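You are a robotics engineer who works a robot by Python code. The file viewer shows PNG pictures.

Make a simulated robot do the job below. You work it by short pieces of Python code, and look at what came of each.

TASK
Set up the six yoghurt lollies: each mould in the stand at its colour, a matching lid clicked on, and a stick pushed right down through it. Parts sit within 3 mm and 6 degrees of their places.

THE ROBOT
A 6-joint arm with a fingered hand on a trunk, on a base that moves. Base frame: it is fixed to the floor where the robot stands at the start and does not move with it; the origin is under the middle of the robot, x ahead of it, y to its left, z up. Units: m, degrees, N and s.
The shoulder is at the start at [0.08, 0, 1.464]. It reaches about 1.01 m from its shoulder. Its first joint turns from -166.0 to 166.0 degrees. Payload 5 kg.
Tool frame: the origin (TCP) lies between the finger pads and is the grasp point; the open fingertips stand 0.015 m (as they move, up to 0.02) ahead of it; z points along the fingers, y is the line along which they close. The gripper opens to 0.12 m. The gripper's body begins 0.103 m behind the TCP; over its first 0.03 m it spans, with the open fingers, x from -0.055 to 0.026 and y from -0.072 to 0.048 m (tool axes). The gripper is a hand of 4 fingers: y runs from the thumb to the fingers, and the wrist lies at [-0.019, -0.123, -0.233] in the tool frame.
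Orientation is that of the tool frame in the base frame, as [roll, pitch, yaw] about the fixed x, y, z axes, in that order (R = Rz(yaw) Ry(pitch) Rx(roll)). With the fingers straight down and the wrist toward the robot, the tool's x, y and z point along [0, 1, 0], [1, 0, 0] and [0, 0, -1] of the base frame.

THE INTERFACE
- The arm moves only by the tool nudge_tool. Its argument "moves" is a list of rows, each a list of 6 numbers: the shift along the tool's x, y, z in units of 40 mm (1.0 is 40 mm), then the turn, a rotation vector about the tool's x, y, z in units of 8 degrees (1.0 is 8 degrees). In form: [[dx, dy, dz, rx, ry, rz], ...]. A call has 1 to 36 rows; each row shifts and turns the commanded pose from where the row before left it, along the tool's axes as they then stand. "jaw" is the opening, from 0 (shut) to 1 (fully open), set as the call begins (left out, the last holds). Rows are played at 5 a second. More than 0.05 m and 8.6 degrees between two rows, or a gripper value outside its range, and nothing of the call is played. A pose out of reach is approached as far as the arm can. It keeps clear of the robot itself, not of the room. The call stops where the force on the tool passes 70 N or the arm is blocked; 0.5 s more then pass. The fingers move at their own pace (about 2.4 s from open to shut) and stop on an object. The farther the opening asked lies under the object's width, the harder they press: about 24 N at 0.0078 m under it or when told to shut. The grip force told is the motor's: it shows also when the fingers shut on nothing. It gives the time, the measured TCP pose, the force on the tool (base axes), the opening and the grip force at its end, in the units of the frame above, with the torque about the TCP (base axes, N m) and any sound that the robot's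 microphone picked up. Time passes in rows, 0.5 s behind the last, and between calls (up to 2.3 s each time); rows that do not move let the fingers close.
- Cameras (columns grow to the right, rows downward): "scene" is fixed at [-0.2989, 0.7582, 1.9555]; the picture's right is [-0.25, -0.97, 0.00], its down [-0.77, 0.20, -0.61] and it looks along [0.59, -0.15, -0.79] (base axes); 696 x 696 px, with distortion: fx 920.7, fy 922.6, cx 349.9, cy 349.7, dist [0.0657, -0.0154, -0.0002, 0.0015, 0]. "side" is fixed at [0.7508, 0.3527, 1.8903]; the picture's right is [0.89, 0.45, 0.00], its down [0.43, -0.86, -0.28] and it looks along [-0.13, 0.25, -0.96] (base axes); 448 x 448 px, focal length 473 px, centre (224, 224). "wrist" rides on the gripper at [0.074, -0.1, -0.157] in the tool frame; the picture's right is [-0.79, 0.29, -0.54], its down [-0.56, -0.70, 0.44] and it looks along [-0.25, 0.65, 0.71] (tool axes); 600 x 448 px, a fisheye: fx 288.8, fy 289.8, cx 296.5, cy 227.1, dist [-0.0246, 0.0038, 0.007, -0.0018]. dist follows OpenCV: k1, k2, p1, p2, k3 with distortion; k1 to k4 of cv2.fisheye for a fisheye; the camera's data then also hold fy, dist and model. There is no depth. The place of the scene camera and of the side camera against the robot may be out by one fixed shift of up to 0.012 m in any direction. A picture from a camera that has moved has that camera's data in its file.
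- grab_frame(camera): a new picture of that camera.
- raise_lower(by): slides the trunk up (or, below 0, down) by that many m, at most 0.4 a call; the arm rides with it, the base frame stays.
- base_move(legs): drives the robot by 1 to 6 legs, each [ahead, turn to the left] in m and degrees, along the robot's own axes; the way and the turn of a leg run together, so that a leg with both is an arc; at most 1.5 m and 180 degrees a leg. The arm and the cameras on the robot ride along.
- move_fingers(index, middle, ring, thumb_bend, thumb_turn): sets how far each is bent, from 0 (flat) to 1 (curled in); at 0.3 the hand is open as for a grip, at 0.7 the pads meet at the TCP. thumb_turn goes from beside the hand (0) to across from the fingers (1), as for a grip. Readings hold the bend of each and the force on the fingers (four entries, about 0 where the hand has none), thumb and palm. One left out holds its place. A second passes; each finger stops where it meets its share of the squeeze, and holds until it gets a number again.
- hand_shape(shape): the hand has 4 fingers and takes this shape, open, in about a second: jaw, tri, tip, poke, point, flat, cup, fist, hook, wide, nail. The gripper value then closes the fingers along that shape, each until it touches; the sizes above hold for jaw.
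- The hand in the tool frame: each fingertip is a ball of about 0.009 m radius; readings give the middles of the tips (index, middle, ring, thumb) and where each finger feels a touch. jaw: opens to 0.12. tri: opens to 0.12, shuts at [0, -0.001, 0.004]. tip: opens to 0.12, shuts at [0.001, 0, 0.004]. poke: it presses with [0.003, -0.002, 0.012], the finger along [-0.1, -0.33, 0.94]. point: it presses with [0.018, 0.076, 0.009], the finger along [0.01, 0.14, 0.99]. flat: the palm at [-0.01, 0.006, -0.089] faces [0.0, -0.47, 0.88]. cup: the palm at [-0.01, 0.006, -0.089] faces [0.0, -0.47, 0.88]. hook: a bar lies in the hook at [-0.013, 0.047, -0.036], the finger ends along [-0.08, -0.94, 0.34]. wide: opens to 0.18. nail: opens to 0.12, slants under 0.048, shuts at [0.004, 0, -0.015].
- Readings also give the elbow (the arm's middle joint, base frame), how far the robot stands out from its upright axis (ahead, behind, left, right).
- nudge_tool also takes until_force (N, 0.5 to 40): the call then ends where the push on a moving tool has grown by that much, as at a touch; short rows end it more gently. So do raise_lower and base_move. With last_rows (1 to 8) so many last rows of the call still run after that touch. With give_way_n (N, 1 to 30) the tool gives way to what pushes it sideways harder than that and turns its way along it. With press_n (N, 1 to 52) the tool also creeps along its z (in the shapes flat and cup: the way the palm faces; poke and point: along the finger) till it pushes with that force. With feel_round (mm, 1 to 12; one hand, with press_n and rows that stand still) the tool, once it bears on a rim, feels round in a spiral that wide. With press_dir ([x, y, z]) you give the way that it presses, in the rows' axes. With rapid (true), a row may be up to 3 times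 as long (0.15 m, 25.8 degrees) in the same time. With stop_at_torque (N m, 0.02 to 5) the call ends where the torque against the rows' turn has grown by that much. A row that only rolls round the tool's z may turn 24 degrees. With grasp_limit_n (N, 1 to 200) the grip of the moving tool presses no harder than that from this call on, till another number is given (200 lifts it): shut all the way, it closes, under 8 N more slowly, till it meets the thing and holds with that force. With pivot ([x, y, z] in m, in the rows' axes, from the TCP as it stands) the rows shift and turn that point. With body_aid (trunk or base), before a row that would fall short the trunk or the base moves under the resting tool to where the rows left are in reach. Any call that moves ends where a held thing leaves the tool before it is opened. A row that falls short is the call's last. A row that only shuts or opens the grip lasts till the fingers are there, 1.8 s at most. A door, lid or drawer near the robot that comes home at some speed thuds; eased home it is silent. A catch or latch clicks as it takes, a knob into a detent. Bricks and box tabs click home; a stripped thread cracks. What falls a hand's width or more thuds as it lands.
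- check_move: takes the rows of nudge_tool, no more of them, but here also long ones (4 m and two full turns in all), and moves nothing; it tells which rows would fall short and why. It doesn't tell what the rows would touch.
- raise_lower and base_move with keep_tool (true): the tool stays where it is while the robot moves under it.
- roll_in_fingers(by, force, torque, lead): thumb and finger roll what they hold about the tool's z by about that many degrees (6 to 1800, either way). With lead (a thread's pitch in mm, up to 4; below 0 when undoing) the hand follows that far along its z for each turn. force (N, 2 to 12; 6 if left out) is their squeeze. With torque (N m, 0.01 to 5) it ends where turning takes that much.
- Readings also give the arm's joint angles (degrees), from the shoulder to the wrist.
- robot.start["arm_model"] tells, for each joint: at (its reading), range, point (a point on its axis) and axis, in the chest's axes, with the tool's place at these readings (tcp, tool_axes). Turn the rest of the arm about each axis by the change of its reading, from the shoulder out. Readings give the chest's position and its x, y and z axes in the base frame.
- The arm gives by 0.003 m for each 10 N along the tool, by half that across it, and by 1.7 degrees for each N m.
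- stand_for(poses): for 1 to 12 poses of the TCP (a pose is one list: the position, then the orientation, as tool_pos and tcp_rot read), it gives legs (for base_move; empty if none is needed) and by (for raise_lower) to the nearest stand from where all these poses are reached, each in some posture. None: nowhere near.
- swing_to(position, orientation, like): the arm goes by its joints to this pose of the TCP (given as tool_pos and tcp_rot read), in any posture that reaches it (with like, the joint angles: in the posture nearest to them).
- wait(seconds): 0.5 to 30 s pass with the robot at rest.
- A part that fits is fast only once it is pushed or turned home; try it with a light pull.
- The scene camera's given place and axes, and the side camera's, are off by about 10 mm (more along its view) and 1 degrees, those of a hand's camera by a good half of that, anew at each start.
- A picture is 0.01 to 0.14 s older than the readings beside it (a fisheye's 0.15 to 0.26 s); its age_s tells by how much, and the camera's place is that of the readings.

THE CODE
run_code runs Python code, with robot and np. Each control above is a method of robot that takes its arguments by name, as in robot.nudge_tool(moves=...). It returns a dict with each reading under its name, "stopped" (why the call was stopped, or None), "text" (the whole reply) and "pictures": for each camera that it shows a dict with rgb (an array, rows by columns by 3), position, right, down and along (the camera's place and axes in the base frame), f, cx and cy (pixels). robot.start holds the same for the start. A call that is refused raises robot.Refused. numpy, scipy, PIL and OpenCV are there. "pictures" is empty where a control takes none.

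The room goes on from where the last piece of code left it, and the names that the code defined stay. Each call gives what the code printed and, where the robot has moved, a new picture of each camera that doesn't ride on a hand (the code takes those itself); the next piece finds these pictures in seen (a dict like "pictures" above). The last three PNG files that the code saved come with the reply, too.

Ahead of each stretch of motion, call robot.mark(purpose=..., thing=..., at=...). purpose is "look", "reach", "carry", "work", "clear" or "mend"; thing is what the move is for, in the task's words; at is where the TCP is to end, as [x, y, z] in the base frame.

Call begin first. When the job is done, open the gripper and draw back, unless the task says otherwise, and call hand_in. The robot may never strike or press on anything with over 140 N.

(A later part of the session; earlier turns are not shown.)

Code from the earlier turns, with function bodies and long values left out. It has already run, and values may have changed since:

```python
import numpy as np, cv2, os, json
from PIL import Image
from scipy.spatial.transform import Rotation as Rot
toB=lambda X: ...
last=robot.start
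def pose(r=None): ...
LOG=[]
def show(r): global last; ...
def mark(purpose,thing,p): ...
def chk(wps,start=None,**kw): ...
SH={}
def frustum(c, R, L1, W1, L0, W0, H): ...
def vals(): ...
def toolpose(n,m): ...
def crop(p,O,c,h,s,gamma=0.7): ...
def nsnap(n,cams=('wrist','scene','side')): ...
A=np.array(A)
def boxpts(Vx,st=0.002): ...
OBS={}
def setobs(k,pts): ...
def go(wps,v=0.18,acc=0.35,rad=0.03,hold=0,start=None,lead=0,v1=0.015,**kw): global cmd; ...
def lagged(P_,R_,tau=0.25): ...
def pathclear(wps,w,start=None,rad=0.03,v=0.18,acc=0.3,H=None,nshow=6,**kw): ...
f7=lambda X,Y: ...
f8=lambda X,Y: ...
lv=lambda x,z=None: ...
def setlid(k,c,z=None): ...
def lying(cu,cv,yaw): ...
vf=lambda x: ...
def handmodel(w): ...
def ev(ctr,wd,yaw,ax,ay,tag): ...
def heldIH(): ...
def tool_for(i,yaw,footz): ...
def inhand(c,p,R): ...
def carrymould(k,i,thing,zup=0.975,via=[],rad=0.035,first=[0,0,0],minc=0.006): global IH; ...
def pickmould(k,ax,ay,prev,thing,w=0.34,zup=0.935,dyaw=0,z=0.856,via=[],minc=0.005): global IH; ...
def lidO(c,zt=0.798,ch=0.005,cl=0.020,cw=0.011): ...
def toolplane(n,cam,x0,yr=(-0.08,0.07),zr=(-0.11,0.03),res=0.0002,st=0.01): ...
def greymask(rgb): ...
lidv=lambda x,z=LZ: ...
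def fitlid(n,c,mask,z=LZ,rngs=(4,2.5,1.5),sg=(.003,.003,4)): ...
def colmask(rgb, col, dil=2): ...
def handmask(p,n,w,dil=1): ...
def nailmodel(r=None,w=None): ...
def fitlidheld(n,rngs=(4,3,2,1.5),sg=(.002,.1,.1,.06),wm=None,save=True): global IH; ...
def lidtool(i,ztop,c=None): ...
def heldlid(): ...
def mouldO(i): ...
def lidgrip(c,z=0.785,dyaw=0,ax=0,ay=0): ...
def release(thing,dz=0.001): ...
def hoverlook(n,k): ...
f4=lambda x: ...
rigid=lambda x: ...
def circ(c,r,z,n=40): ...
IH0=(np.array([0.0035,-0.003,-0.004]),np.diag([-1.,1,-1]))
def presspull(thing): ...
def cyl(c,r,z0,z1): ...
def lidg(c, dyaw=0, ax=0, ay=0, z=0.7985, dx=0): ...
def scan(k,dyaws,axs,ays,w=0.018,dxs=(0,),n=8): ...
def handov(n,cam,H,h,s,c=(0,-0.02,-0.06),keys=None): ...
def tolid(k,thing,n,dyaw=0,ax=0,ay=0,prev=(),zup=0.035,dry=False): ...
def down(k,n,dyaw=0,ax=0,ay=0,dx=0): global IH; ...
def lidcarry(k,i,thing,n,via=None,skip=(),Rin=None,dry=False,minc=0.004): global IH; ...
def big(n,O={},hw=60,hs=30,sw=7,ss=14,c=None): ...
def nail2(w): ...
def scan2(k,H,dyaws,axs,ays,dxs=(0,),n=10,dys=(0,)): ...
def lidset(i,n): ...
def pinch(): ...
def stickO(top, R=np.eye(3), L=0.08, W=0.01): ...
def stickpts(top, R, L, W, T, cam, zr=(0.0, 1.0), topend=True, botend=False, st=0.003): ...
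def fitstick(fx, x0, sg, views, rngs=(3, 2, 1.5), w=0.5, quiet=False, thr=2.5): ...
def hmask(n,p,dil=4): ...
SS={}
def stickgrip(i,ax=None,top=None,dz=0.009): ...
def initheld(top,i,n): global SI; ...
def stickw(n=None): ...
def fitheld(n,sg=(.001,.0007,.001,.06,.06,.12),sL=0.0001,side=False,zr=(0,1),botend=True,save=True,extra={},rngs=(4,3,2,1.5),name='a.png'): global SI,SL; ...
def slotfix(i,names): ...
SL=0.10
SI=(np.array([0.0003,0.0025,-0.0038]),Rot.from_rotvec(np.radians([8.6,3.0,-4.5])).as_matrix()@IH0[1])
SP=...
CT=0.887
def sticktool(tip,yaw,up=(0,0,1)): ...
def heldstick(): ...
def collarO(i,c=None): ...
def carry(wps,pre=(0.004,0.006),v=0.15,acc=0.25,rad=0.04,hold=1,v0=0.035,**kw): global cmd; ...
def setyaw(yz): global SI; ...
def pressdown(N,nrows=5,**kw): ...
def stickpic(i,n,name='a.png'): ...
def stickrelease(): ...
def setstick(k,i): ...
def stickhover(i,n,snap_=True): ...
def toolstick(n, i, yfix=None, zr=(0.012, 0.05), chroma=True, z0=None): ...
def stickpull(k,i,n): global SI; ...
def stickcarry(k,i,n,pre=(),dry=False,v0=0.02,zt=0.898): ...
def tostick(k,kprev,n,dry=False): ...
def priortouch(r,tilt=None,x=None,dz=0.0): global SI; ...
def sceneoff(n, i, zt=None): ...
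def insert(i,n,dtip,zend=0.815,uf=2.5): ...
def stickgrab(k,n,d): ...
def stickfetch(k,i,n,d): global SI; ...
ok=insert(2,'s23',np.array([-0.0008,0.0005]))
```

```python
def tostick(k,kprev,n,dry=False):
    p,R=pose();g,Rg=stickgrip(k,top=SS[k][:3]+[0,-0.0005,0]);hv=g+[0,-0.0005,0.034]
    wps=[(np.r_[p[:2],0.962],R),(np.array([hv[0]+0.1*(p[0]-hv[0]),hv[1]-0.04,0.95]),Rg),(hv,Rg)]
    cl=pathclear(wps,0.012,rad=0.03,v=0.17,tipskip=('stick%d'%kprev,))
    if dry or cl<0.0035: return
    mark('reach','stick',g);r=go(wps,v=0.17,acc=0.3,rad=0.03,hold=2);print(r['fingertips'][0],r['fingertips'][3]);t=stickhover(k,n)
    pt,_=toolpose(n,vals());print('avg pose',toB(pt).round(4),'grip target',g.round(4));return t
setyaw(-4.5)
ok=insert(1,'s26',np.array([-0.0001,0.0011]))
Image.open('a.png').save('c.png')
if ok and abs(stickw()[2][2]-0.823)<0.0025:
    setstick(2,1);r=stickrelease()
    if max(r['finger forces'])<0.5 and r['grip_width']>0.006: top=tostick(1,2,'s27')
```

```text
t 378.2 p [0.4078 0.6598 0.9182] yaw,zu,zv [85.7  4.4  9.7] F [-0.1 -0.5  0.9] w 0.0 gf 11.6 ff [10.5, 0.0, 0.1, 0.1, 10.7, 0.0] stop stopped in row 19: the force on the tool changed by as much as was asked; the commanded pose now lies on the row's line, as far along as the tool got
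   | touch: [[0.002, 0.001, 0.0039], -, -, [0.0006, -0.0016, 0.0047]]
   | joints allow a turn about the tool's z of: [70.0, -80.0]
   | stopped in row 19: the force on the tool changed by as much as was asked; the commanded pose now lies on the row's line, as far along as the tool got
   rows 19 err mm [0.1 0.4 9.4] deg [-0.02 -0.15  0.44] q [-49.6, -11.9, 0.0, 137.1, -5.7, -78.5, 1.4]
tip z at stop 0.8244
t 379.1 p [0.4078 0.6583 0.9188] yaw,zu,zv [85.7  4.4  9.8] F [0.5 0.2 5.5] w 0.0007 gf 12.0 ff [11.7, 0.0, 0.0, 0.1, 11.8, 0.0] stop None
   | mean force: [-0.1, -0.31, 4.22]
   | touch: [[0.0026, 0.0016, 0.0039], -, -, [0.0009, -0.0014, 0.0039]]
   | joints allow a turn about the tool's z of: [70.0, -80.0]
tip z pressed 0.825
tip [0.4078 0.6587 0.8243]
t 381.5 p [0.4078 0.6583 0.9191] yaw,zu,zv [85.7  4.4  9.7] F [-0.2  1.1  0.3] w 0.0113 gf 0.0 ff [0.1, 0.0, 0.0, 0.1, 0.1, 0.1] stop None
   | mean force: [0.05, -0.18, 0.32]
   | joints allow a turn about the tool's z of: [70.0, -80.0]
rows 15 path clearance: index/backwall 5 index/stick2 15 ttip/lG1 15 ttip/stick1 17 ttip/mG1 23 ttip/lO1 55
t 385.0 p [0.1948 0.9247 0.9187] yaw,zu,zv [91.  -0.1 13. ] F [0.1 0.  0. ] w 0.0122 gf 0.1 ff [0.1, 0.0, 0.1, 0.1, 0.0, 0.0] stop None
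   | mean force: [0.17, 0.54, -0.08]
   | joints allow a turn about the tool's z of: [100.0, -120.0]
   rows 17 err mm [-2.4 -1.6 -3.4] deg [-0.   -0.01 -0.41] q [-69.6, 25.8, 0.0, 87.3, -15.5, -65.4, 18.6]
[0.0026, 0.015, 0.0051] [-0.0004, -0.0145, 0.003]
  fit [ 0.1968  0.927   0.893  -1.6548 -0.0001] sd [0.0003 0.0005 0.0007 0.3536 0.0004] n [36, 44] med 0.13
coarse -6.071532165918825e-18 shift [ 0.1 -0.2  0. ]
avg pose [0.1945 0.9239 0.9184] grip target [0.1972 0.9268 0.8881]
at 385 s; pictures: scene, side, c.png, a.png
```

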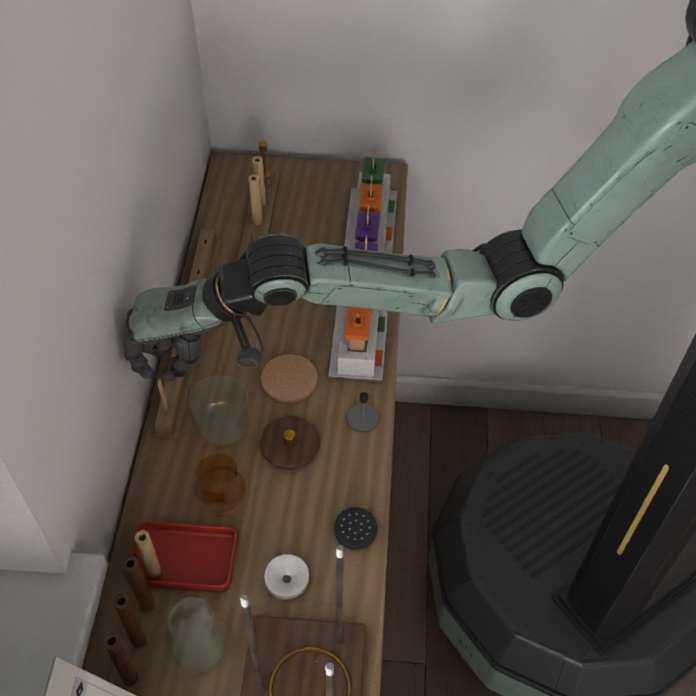

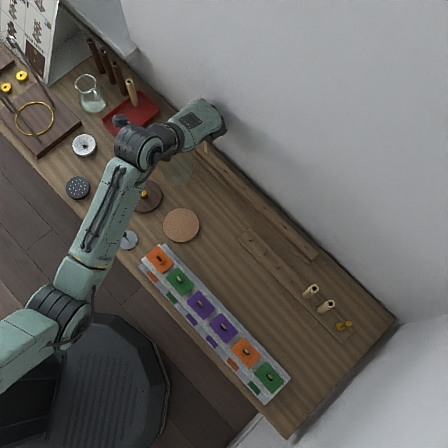

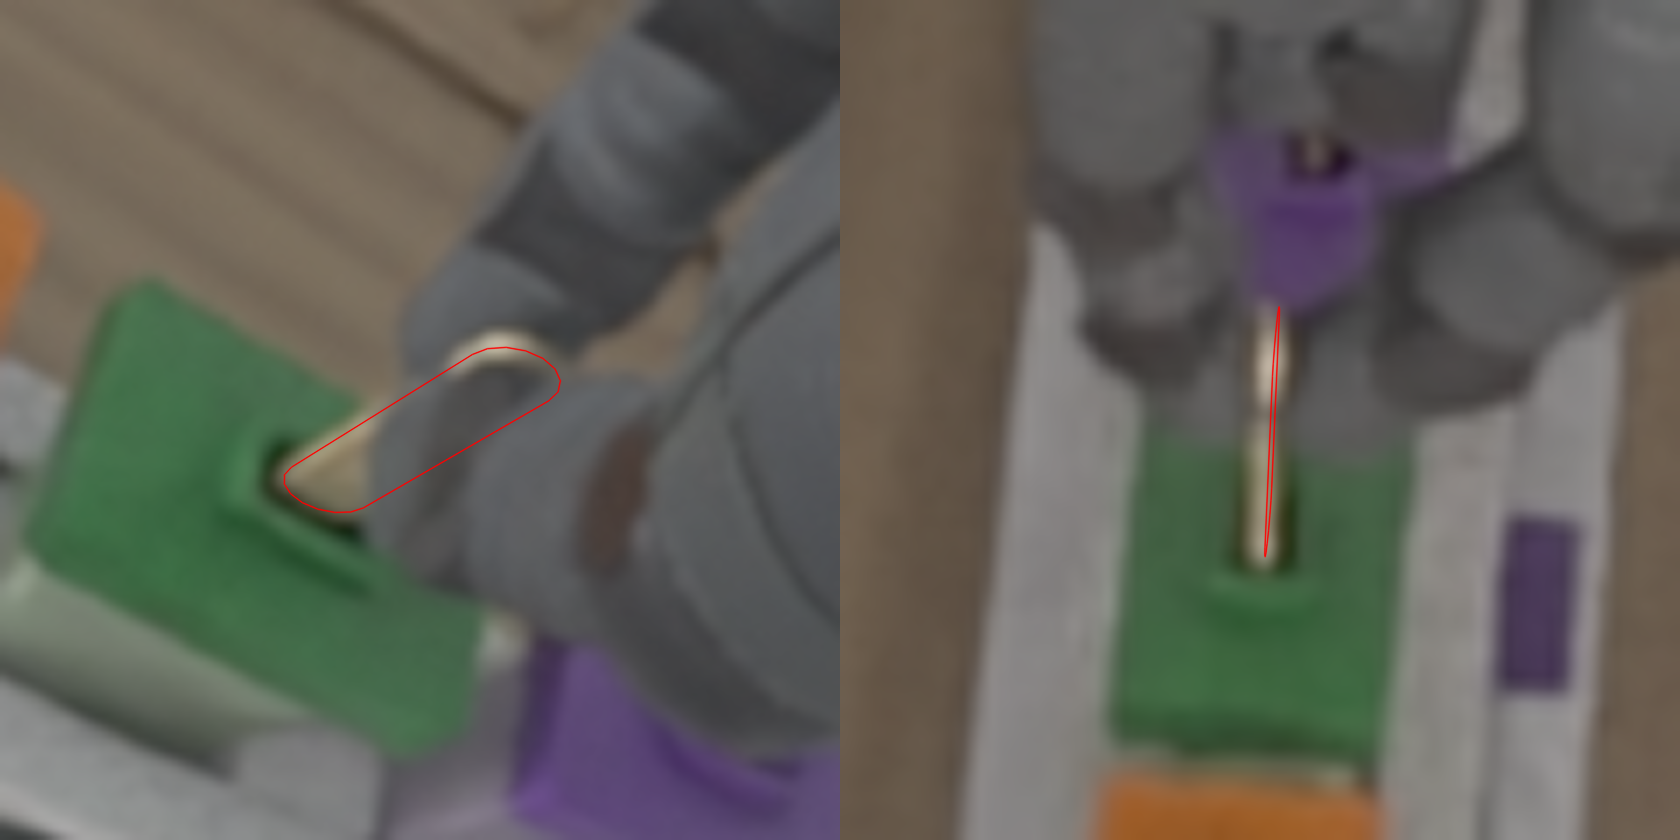

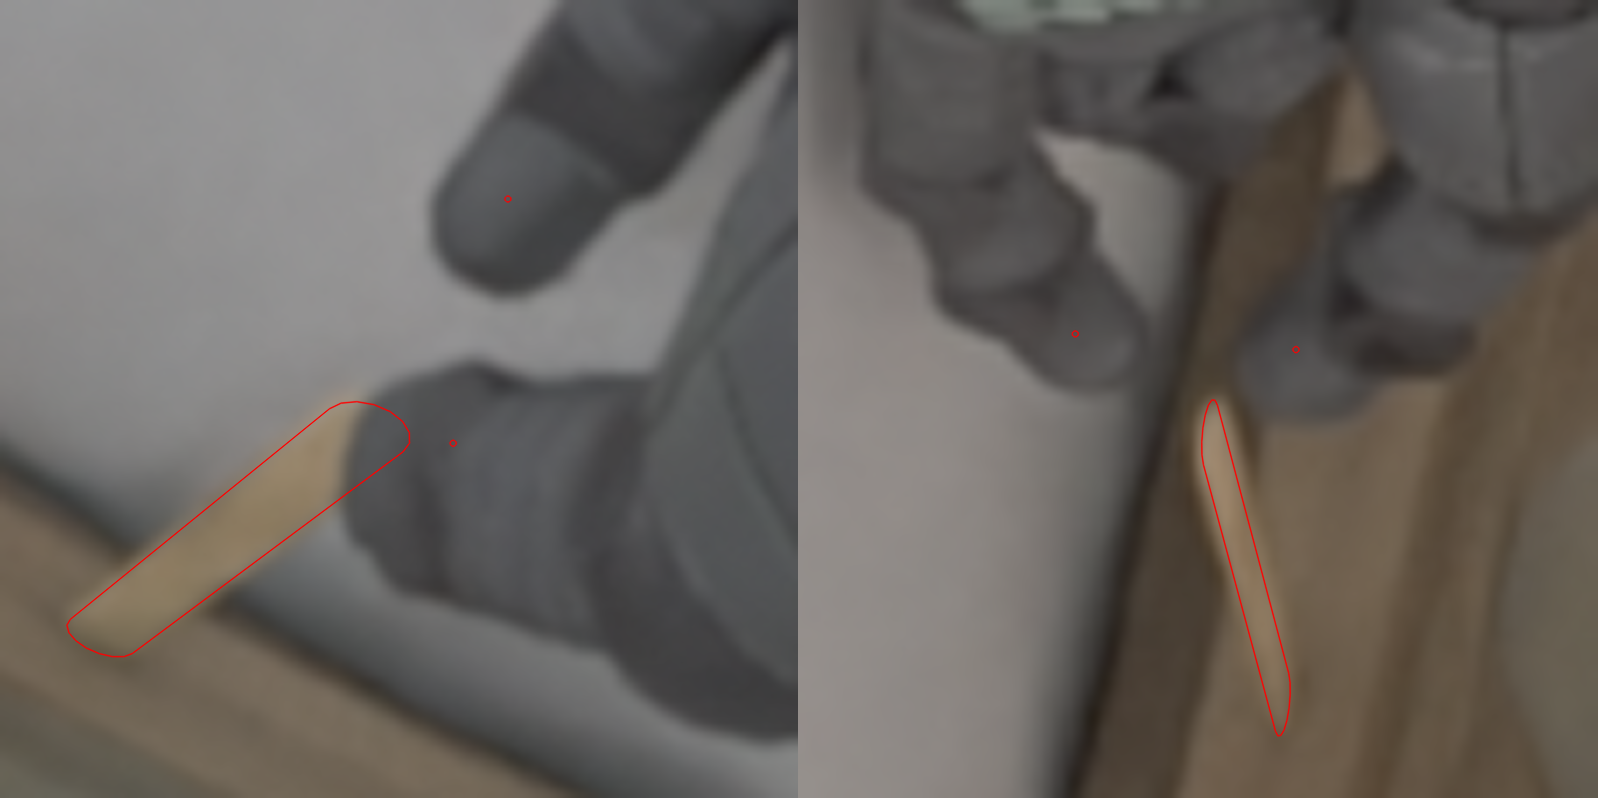

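```python
p,R=pose();d=np.array([0.0036,0.0,-0.030]);p0=p+d+[0,0,0.033]
SI=(np.array([0.0015,0.002,-0.005]),Rot.from_rotvec(np.radians([9.5,-1.5,-5])).as_matrix()@IH0[1])
pt,Rt=sticktool([SP[0][0],SP[0][1],0.898],0);z1=pt[2]+0.016
wps=[(np.array([p0[0],p0[1]-0.012,0.97]),R),(np.array([p0[0]+(pt[0]-p0[0])*0.12,p0[1]-0.06,z1]),Rt),(np.array([pt[0],pt[1]+0.012,z1]),Rt),(pt,Rt)]
pathclear(wps,0.002,start=(p0,R),held=heldstick(),rad=0.04,skip=('stick1',),v=0.16)
cg=pathclear(wps,0.002,start=(p0,R),held=heldstick(),rad=0.04,skip=tuple(k for k in OBS if k!='glass'),v=0.16,H={'itip':handmodel(0.002)['itip'][:1]})
chk([(p0,R)]+wps,v=0.16,rad=0.04)
if cg>0.012: r=stickfetch(1,0,'s28',d)
```

```text
rows 14 path clearance: mid/backwall 9 held/lO1 11 held/rack 17 held/mO1 21 held/glass 22 held/lG1 41
rows 14 path clearance: itip/backwall 17 held/glass 22 itip/endwall 471
15 every row is in reach
fingertips at the last pose, as now bent (base frame): [[0.549, 0.519, 0.989], [0.552, 0.486, 1.046], [0.569, 0.472, 1.054], [0.539, 0.491, 0.986]]
t 386.9 p [0.2015 0.9256 0.8885] yaw,zu,zv [91.  -0.1 13. ] F [0.2 0.6 1.4] w 0.0122 gf 0.0 ff [0.0, 0.0, 0.0, 0.1, 0.0, 0.0] stop None
   | joints allow a turn about the tool's z of: [100.0, -120.0]
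   rows 7 err mm [ 3.1  0.9 -0.2] deg [-0. -0.  0.] q [-69.2, 24.6, 0.0, 84.2, -15.7, -61.0, 19.5]
t 388.4 p [0.2014 0.9259 0.8881] yaw,zu,zv [91.  -0.1 13. ] F [-0.4 -0.3  0.4] w 0.0011 gf 11.8 ff [10.0, 0.0, 0.0, 0.0, 10.0, 0.0] stop None
   | mean force: [-0.05, 0.11, -0.08]
   | touch: [[0.002, 0.0019, 0.0031], -, -, [0.0009, -0.001, 0.0039]]
   | joints allow a turn about the tool's z of: [100.0, -120.0]
[0.003, 0.0074, 0.0049] [-0.0005, -0.0077, 0.0031]
s28g rel u -2.4 abs 0.198 pose [0.2004 0.9253 0.888 ]
prior [ 0.0024  0.0019 -0.005 ]
rows 14 path clearance: mid/backwall 8 held/lO1 11 held/rack 17 held/mO1 21 held/glass 23 held/lG1 41
t 392.6 p [0.3402 0.6569 0.992 ] yaw,zu,zv [84.9 -1.1  9.7] F [ 0.8 -0.2 -0.4] w 0.001 gf 12.4 ff [9.8, 0.0, 0.1, 0.1, 9.8, 0.1] stop None
   | mean force: [-0.2, -0.05, 0.22]
   | touch: [[0.002, 0.0021, 0.0034], -, -, [0.0011, 0.0004, 0.004]]
   | joints allow a turn about the tool's z of: [40.0, -70.0]
   rows 20 err mm [-2.4 -0.8 -0.6] q [-60.3, -3.8, 0.0, 144.9, -9.5, -95.3, 10.9]
  fit [-0.0003 -0.0005 -0.0004  0.0051  0.0146 -0.0112  0.     -0.0001 -0.0003 -0.0001] sd [0.0002 0.0003 0.0006 0.0033 0.0039 0.0088 0.0001 0.0007 0.0003 0.0007] n [51, 66] med 0.2
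top [0.3379 0.657  0.9972] tip [0.3365 0.6574 0.8973] up [ 0.014 -0.004  1.   ] yaw -0.6 L 0.0999 in tool [ 0.0024  0.0013 -0.0047] [ 9.4 -0.7 -4.3]
prior [ 0.0024  0.0026 -0.0047]
  fit [-0.0001 -0.0014 -0.0016 -0.0015  0.0005 -0.0085  0.     -0.0001 -0.0002 -0.0001] sd [0.0003 0.0004 0.0008 0.0035 0.0039 0.0089 0.0001 0.0007 0.0004 0.0007] n [51, 66] med 0.18
top [0.3378 0.657  0.9958] tip [0.3364 0.6572 0.8959] up [ 0.014 -0.002  1.   ] yaw -1.1 L 0.1 in tool [ 0.0025  0.001  -0.0033] [ 9.5 -0.7 -3.8]
stick v offsets [ 0.6  0.3  0.2  0.1 -0. ] tip [0.3364 0.6572 0.8959] slot [0.3398 0.6586 0.8835]
dv 0.0012 du 0.0041
at 393 s; pictures: scene, side, b.png, a.png
```

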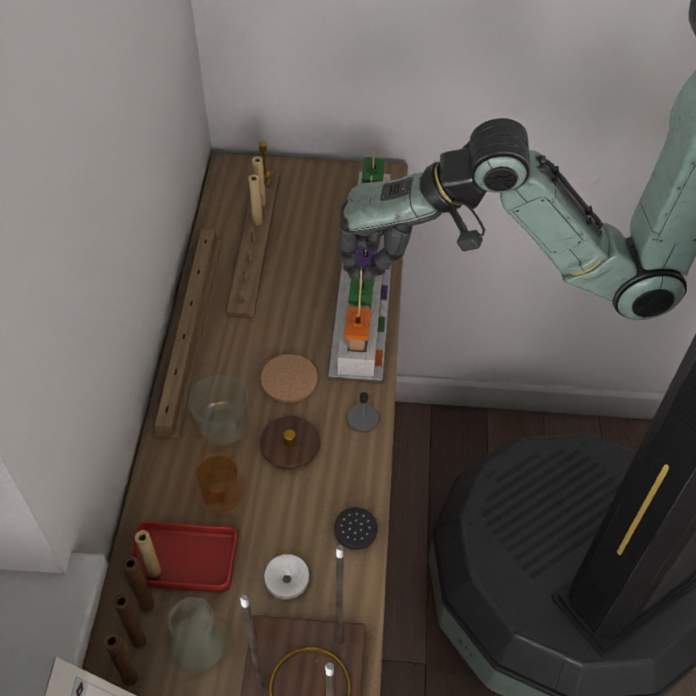

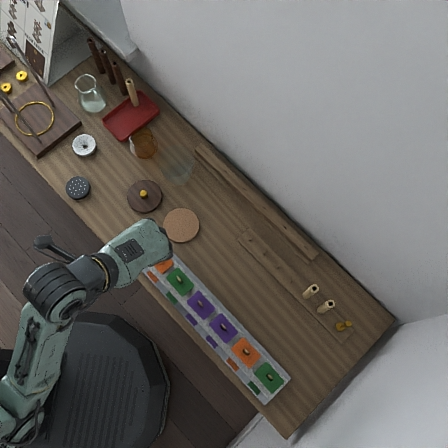

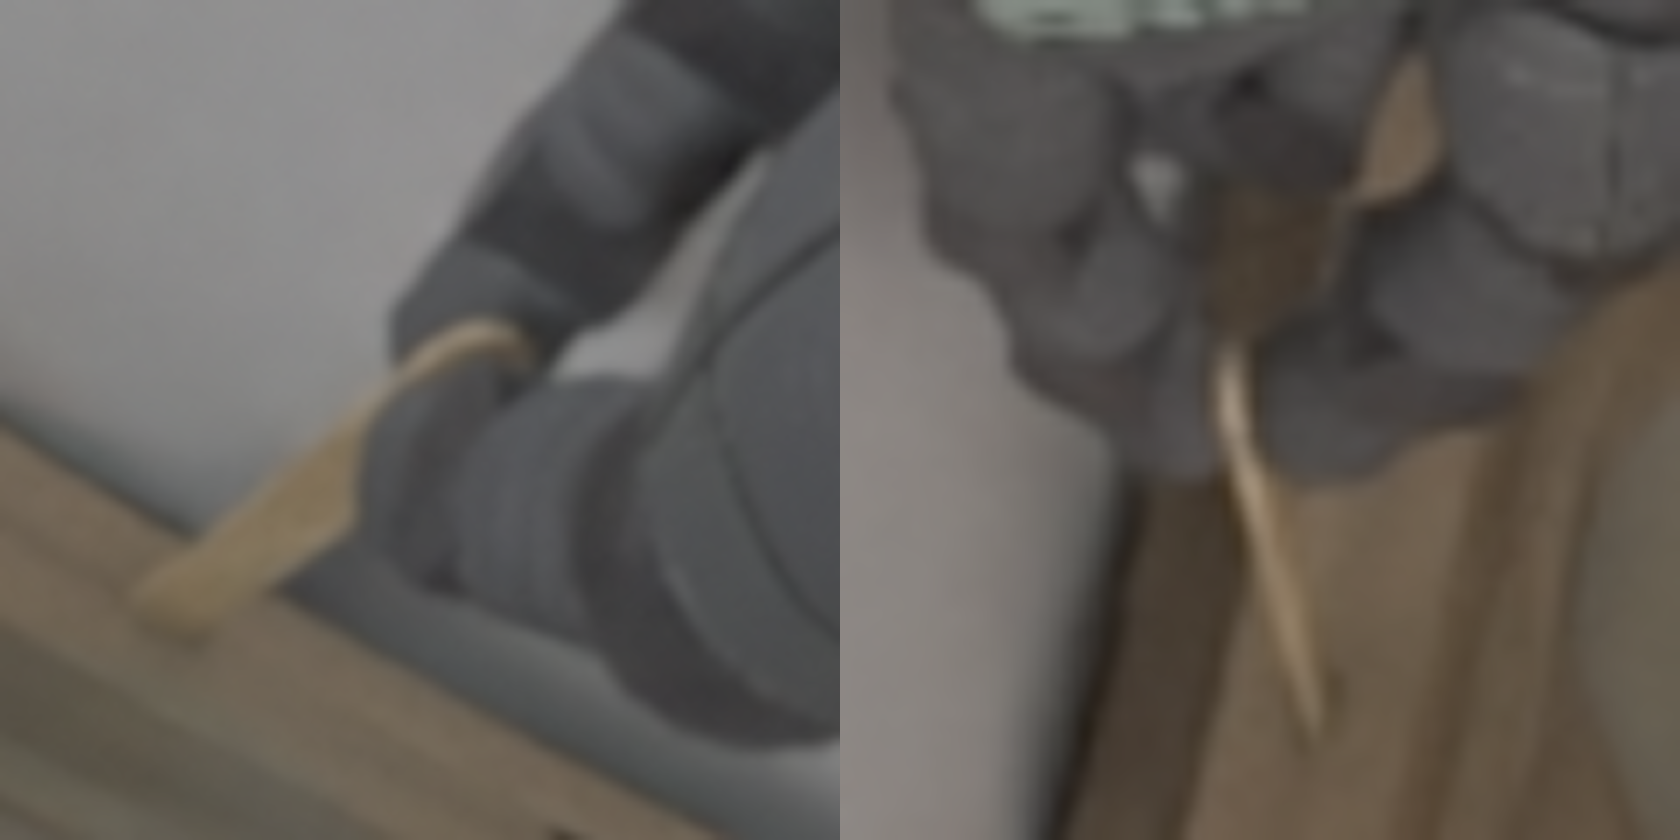

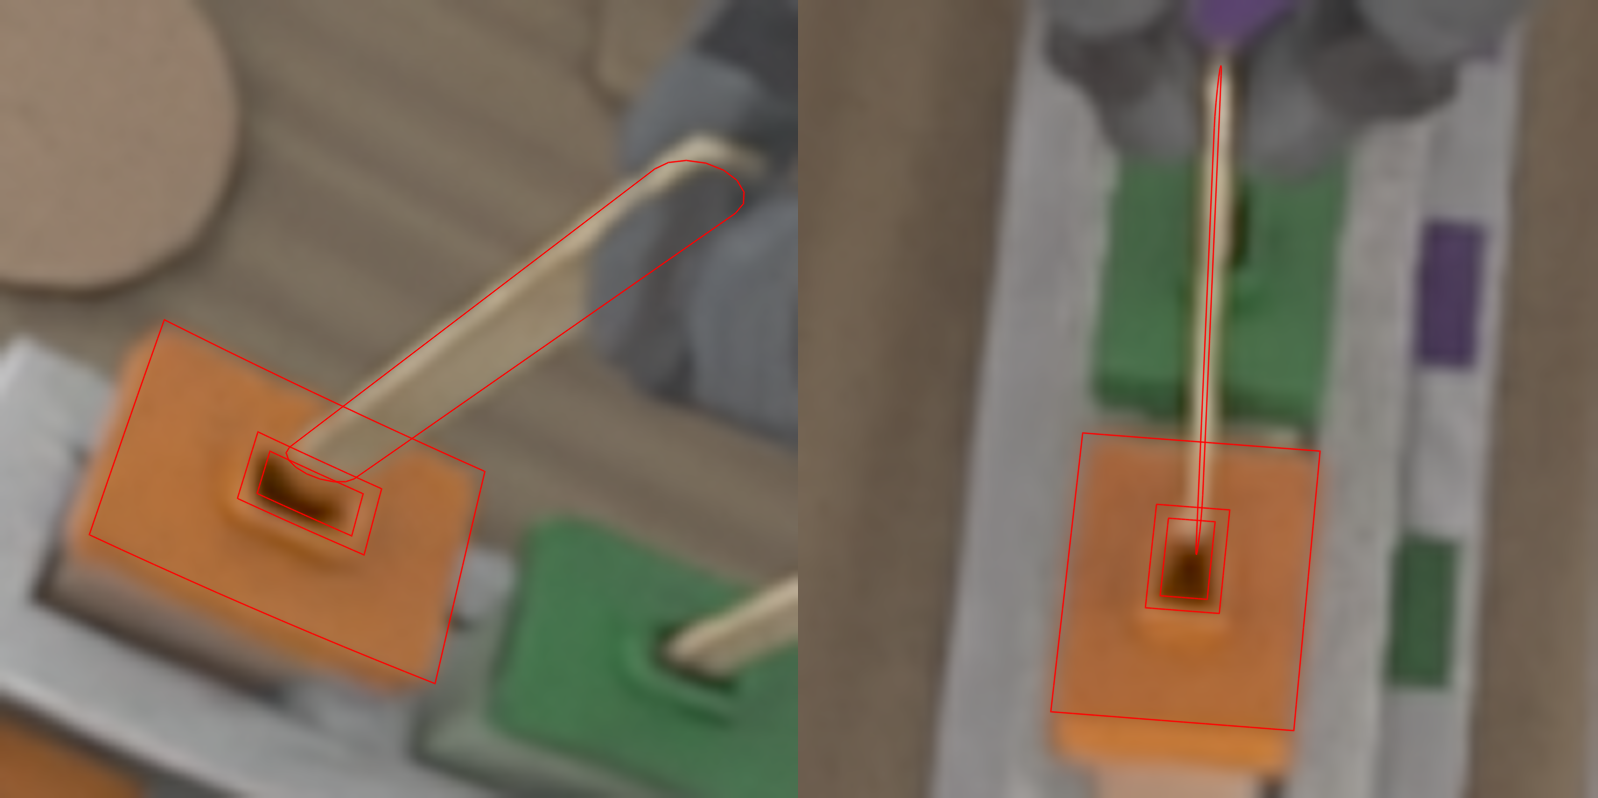

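```python
import inspect
print(pose())
print(SP)
```

```text
(array([0.34020448, 0.65687405, 0.992     ]), array([[-0.995945  ,  0.08801588, -0.01862137],
       [ 0.08363184,  0.98207533,  0.16891937],
       [ 0.03315518,  0.16667706, -0.98545395]]))
{0: [0.3405, 0.6589, 0], 1: [0.4072, 0.6588, 0], 2: [0.4755, 0.657, -1], 3: [0.5425, 0.6592, 0], 4: [0.6112, 0.6588, 0], 5: [0.6785, 0.6595, -0.5]}
at 393 s; pictures: none, as the robot has not moved
```

```python
setyaw(-4.5)
ok=insert(0,'s29',np.array([0.0027,0.0011]));print(ok)
```

```text
t 394.4 p [0.3405 0.6571 0.9731] yaw,zu,zv [85.1 -0.6  9.6] F [-0.7 -0.4 -0.3] w 0.0 gf 12.5 ff [10.5, 0.0, 0.0, 0.1, 10.5, 0.0] stop stopped in row 6: the force on the tool changed by as much as was asked; the commanded pose now lies on the row's line, as far along as the tool got
   | touch: [[0.0019, 0.0027, 0.0041], -, -, [0.0011, 0.0001, 0.0043]]
   | joints allow a turn about the tool's z of: [50.0, -70.0]
   | stopped in row 6: the force on the tool changed by as much as was asked; the commanded pose now lies on the row's line, as far along as the tool got
   rows 18 err mm [-0.9 -1.2 61.6] deg [-0.02  0.32  0.32] q [-60.4, -5.9, 0.0, 142.7, -9.9, -91.1, 11.3]
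tip z at stop 0.8766
tip [0.3383 0.6581 0.8775]
False
at 394 s; pictures: scene, side, a.png
```

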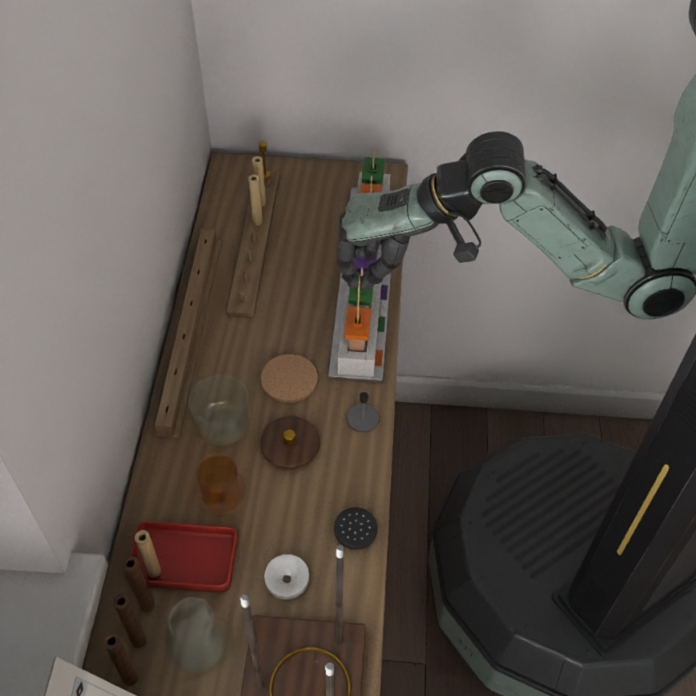

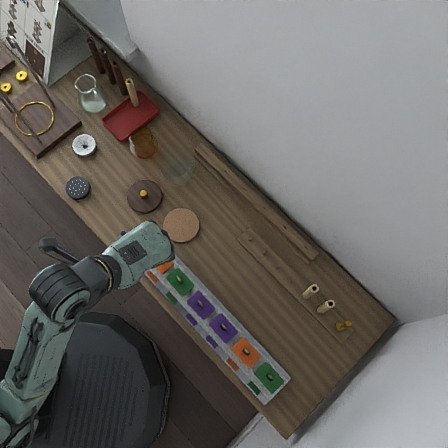

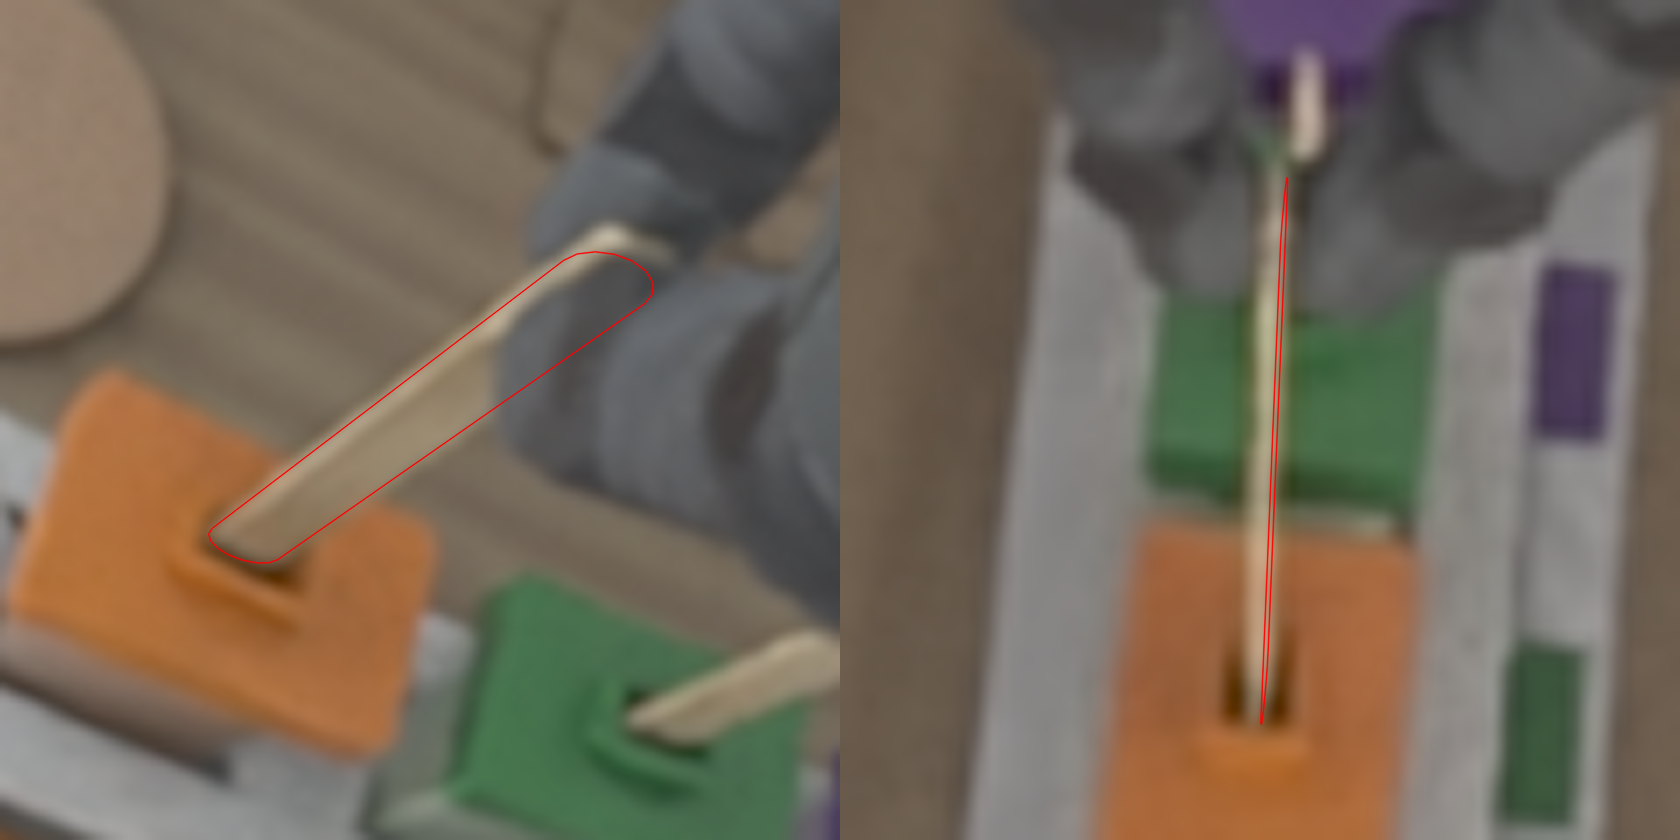

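```python
print(CT,SL,SI)
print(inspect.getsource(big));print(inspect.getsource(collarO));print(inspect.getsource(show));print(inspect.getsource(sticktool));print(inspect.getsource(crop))
print([k for k in SH if k.startswith('s2')])
t,Rs,b=stickw('s29');print(t,Rs,b)
O={'s':stickO(t,Rs,t[2]-CT+0.005)};O.update(collarO(0) if isinstance(collarO(0),dict) else {'c':collarO(0)})
c=SP[0]
A=big('s29',{},c=np.array([c[0],c[1],CT]),hw=26,sw=16,hs=14,ss=30)
print(A.shape);Image.fromarray(A).save('a.png')
A=big('s29',O,c=np.array([c[0],c[1],CT]),hw=26,sw=16,hs=14,ss=30)
Image.fromarray(A).save('b.png')
```

```text
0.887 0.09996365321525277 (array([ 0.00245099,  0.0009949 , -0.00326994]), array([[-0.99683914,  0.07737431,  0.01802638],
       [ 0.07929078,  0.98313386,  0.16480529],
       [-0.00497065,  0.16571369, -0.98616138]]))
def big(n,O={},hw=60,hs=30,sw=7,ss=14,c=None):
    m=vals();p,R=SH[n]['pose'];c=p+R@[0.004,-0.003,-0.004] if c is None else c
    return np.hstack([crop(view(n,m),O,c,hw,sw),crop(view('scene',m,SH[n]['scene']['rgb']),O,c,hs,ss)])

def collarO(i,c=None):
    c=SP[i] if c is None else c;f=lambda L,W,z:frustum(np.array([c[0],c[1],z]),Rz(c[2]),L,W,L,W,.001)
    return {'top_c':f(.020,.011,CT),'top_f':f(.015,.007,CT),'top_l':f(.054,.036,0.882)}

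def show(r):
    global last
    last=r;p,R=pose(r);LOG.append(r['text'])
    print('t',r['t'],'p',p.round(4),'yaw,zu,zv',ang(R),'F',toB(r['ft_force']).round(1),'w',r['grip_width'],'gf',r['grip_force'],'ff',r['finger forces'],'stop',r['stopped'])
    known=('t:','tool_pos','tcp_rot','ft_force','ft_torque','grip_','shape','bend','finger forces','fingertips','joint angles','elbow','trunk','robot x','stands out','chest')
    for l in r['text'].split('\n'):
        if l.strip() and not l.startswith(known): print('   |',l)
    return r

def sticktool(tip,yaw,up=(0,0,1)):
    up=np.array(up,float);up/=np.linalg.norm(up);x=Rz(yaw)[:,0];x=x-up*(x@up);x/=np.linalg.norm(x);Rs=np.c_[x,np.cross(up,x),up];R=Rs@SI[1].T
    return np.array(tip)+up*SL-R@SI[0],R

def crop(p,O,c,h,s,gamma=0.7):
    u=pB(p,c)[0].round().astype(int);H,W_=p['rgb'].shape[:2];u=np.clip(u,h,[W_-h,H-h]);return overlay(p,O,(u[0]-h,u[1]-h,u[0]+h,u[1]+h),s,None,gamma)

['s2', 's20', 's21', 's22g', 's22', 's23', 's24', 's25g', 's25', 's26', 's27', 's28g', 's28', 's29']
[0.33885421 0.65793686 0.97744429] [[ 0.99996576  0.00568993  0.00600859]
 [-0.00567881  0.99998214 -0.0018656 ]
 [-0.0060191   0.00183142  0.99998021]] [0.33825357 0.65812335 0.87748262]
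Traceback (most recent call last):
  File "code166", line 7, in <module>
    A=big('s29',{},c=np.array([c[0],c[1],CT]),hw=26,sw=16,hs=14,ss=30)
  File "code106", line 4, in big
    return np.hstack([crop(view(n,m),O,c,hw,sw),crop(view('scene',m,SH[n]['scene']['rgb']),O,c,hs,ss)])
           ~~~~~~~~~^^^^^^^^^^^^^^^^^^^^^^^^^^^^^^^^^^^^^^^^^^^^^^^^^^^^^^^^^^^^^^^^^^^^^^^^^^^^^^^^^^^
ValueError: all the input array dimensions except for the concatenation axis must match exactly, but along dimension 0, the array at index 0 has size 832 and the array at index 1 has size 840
at 394 s; pictures: none, as the robot has not moved
```

```python
c=SP[0]
A=big('s29',{},c=np.array([c[0],c[1],CT]),hw=28,sw=15,hs=14,ss=30)
Image.fromarray(A).save('a.png')
A=big('s29',O,c=np.array([c[0],c[1],CT]),hw=28,sw=15,hs=14,ss=30)
Image.fromarray(A).save('b.png')
for n in ['s23','s24','s26','s27']: print(n,SH[n]['pose'][0].round(4))
c=SP[1]
A=big('s27',{},c=np.array([c[0],c[1],CT]),hw=42,sw=10,hs=14,ss=30)
Image.fromarray(A).save('c.png')
print(LOG[-1])
```

```text
s23 [0.4762 0.6561 0.9168]
s24 [0.2689 0.9254 0.9141]
s26 [0.4078 0.6583 0.9188]
s27 [0.1948 0.9247 0.9187]
t: 394.4
tool_pos: [0.543, 0.5029, 0.9731]
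tcp_rot: [170.5, -1.4, 155.5]
ft_force: [-0.8, -0.1, -0.3]
ft_torque: [-0.01, 0.0, -0.03]
grip_width: 0.0
grip_force: 12.5
shape: tip
bend: [0.7, 1.0, 1.0, 0.7, 1.0]
finger forces: [10.5, 0.0, 0.0, 0.1, 10.5, 0.0]
fingertips: [[0.003, 0.0074, 0.0049], [-0.0123, -0.0033, -0.0686], [-0.0331, -0.004, -0.0775], [-0.0005, -0.0077, 0.0031]]
touch: [[0.0019, 0.0027, 0.0041], -, -, [0.0011, 0.0001, 0.0043]]
joint angles: [-60.4, -5.9, 0.0, 142.7, -9.9, -91.1, 11.3]
elbow: [0.4581, 0.0932, 0.9578]
joints allow a turn about the tool's z of: [50.0, -70.0]
trunk travel left (down, up): [-0.648, 0.192]
robot x, y, heading: [0.381, 0.0689, 20.2]
stands out: [0.361, 0.296, 0.392, 0.338]
chest position: [0.3826, 0.0676, 1.3701]
chest axes: [[0.9392, 0.3434, 0.0001], [-0.3434, 0.9392, 0.0], [-0.0001, -0.0001, 1.0]]
stopped in row 6: the force on the tool changed by as much as was asked; the commanded pose now lies on the row's line, as far along as the tool got
at 394 s; pictures: a.png, b.png, c.png
```

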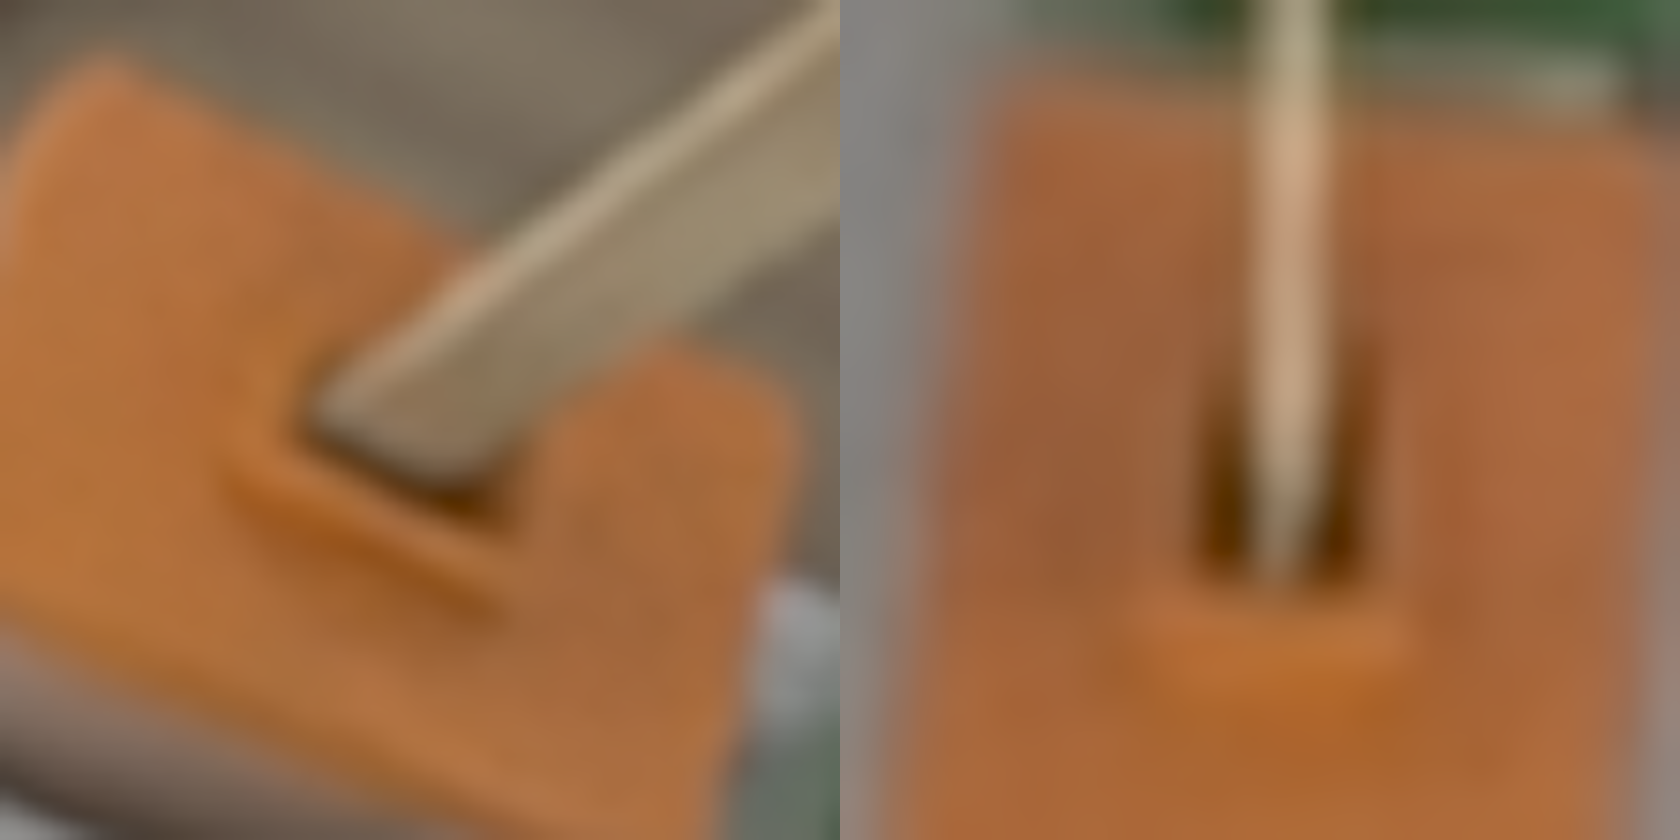

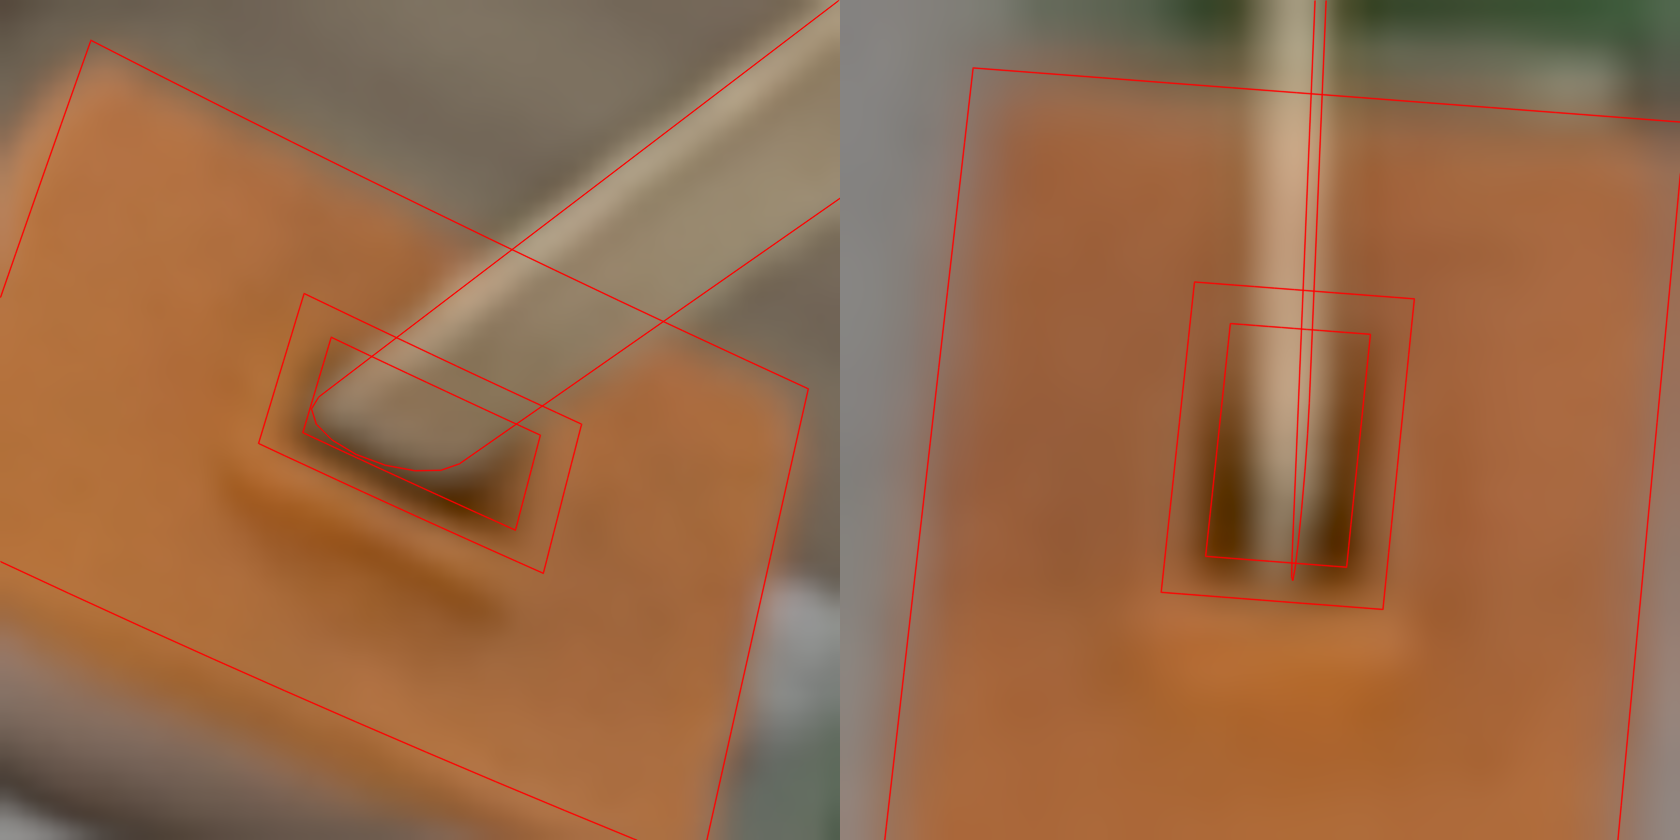

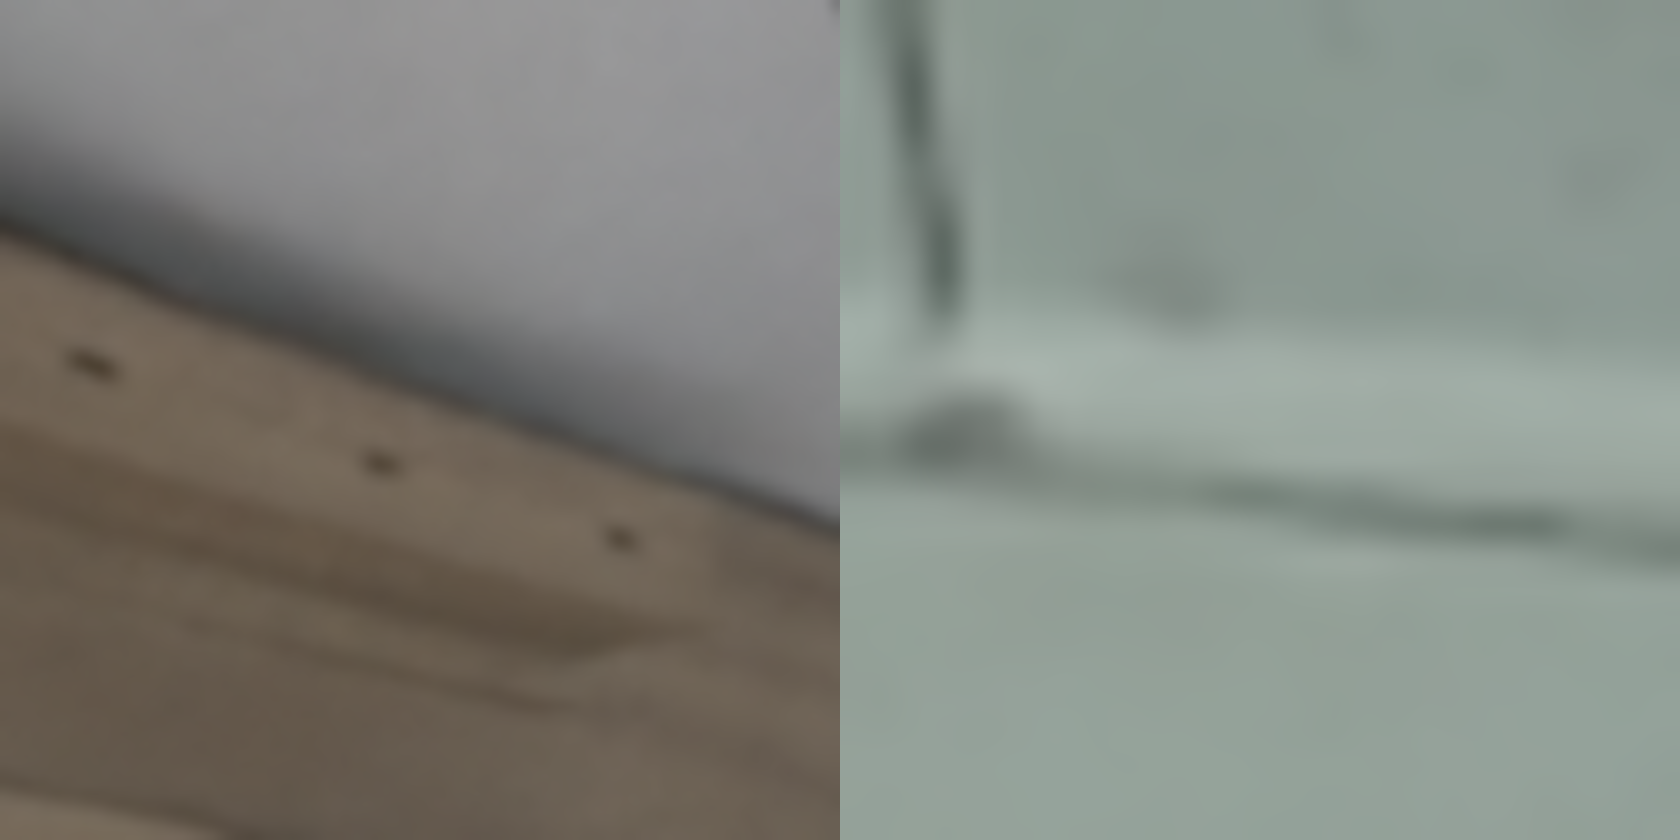

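```python
p,R=pose()
p1=p+[0.0018,0.0001,0.0003];p2=p1.copy();p2[2]=p[2]-(0.8775-0.814)
mark('work','stick',p2+[0,0,0.008])
r=go([(p1,R),(p2,R)],v=0.024,rad=0.0005,until_force=3.0)
z=stickw()[2][2];print('tip z at stop',round(z,4))
if z<0.828 and r['stopped']:
    r=pressdown(6,4);print('tip z pressed',round(stickw()[2][2],4))
stickpic(0,'s30')
```

```text
t 397.9 p [0.3428 0.6578 0.9168] yaw,zu,zv [85.1 -0.6  9.6] F [-0.4 -0.5  1.8] w 0.0 gf 12.0 ff [10.8, 0.1, 0.0, 0.0, 10.7, 0.2] stop stopped in row 14: the force on the tool changed by as much as was asked; the commanded pose now lies on the row's line, as far along as the tool got
   | touch: [[0.0015, 0.0019, 0.0039], -, -, [0.0011, 0.0009, 0.0035]]
   | joints allow a turn about the tool's z of: [60.0, -90.0]
   | stopped in row 14: the force on the tool changed by as much as was asked; the commanded pose now lies on the row's line, as far along as the tool got
   rows 14 err mm [0.5 0.6 7.2] deg [-0.  0. -0.] q [-59.9, -11.6, 0.0, 136.7, -9.8, -79.5, 13.0]
tip z at stop 0.8203
t 398.9 p [0.3432 0.6583 0.917 ] yaw,zu,zv [84.9 -0.7  9.9] F [-0.1 -0.4  5.7] w 0.0006 gf 12.1 ff [11.9, 0.0, 0.0, 0.0, 11.8, 0.0] stop None
   | mean force: [-0.07, 0.01, 4.53]
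   | touch: [[0.0019, 0.0018, 0.004], -, -, [0.0016, 0.0004, 0.0042]]
   | joints allow a turn about the tool's z of: [60.0, -90.0]
tip z pressed 0.8205
tip [0.3406 0.6591 0.8209]
at 399 s; pictures: scene, side, a.png
```

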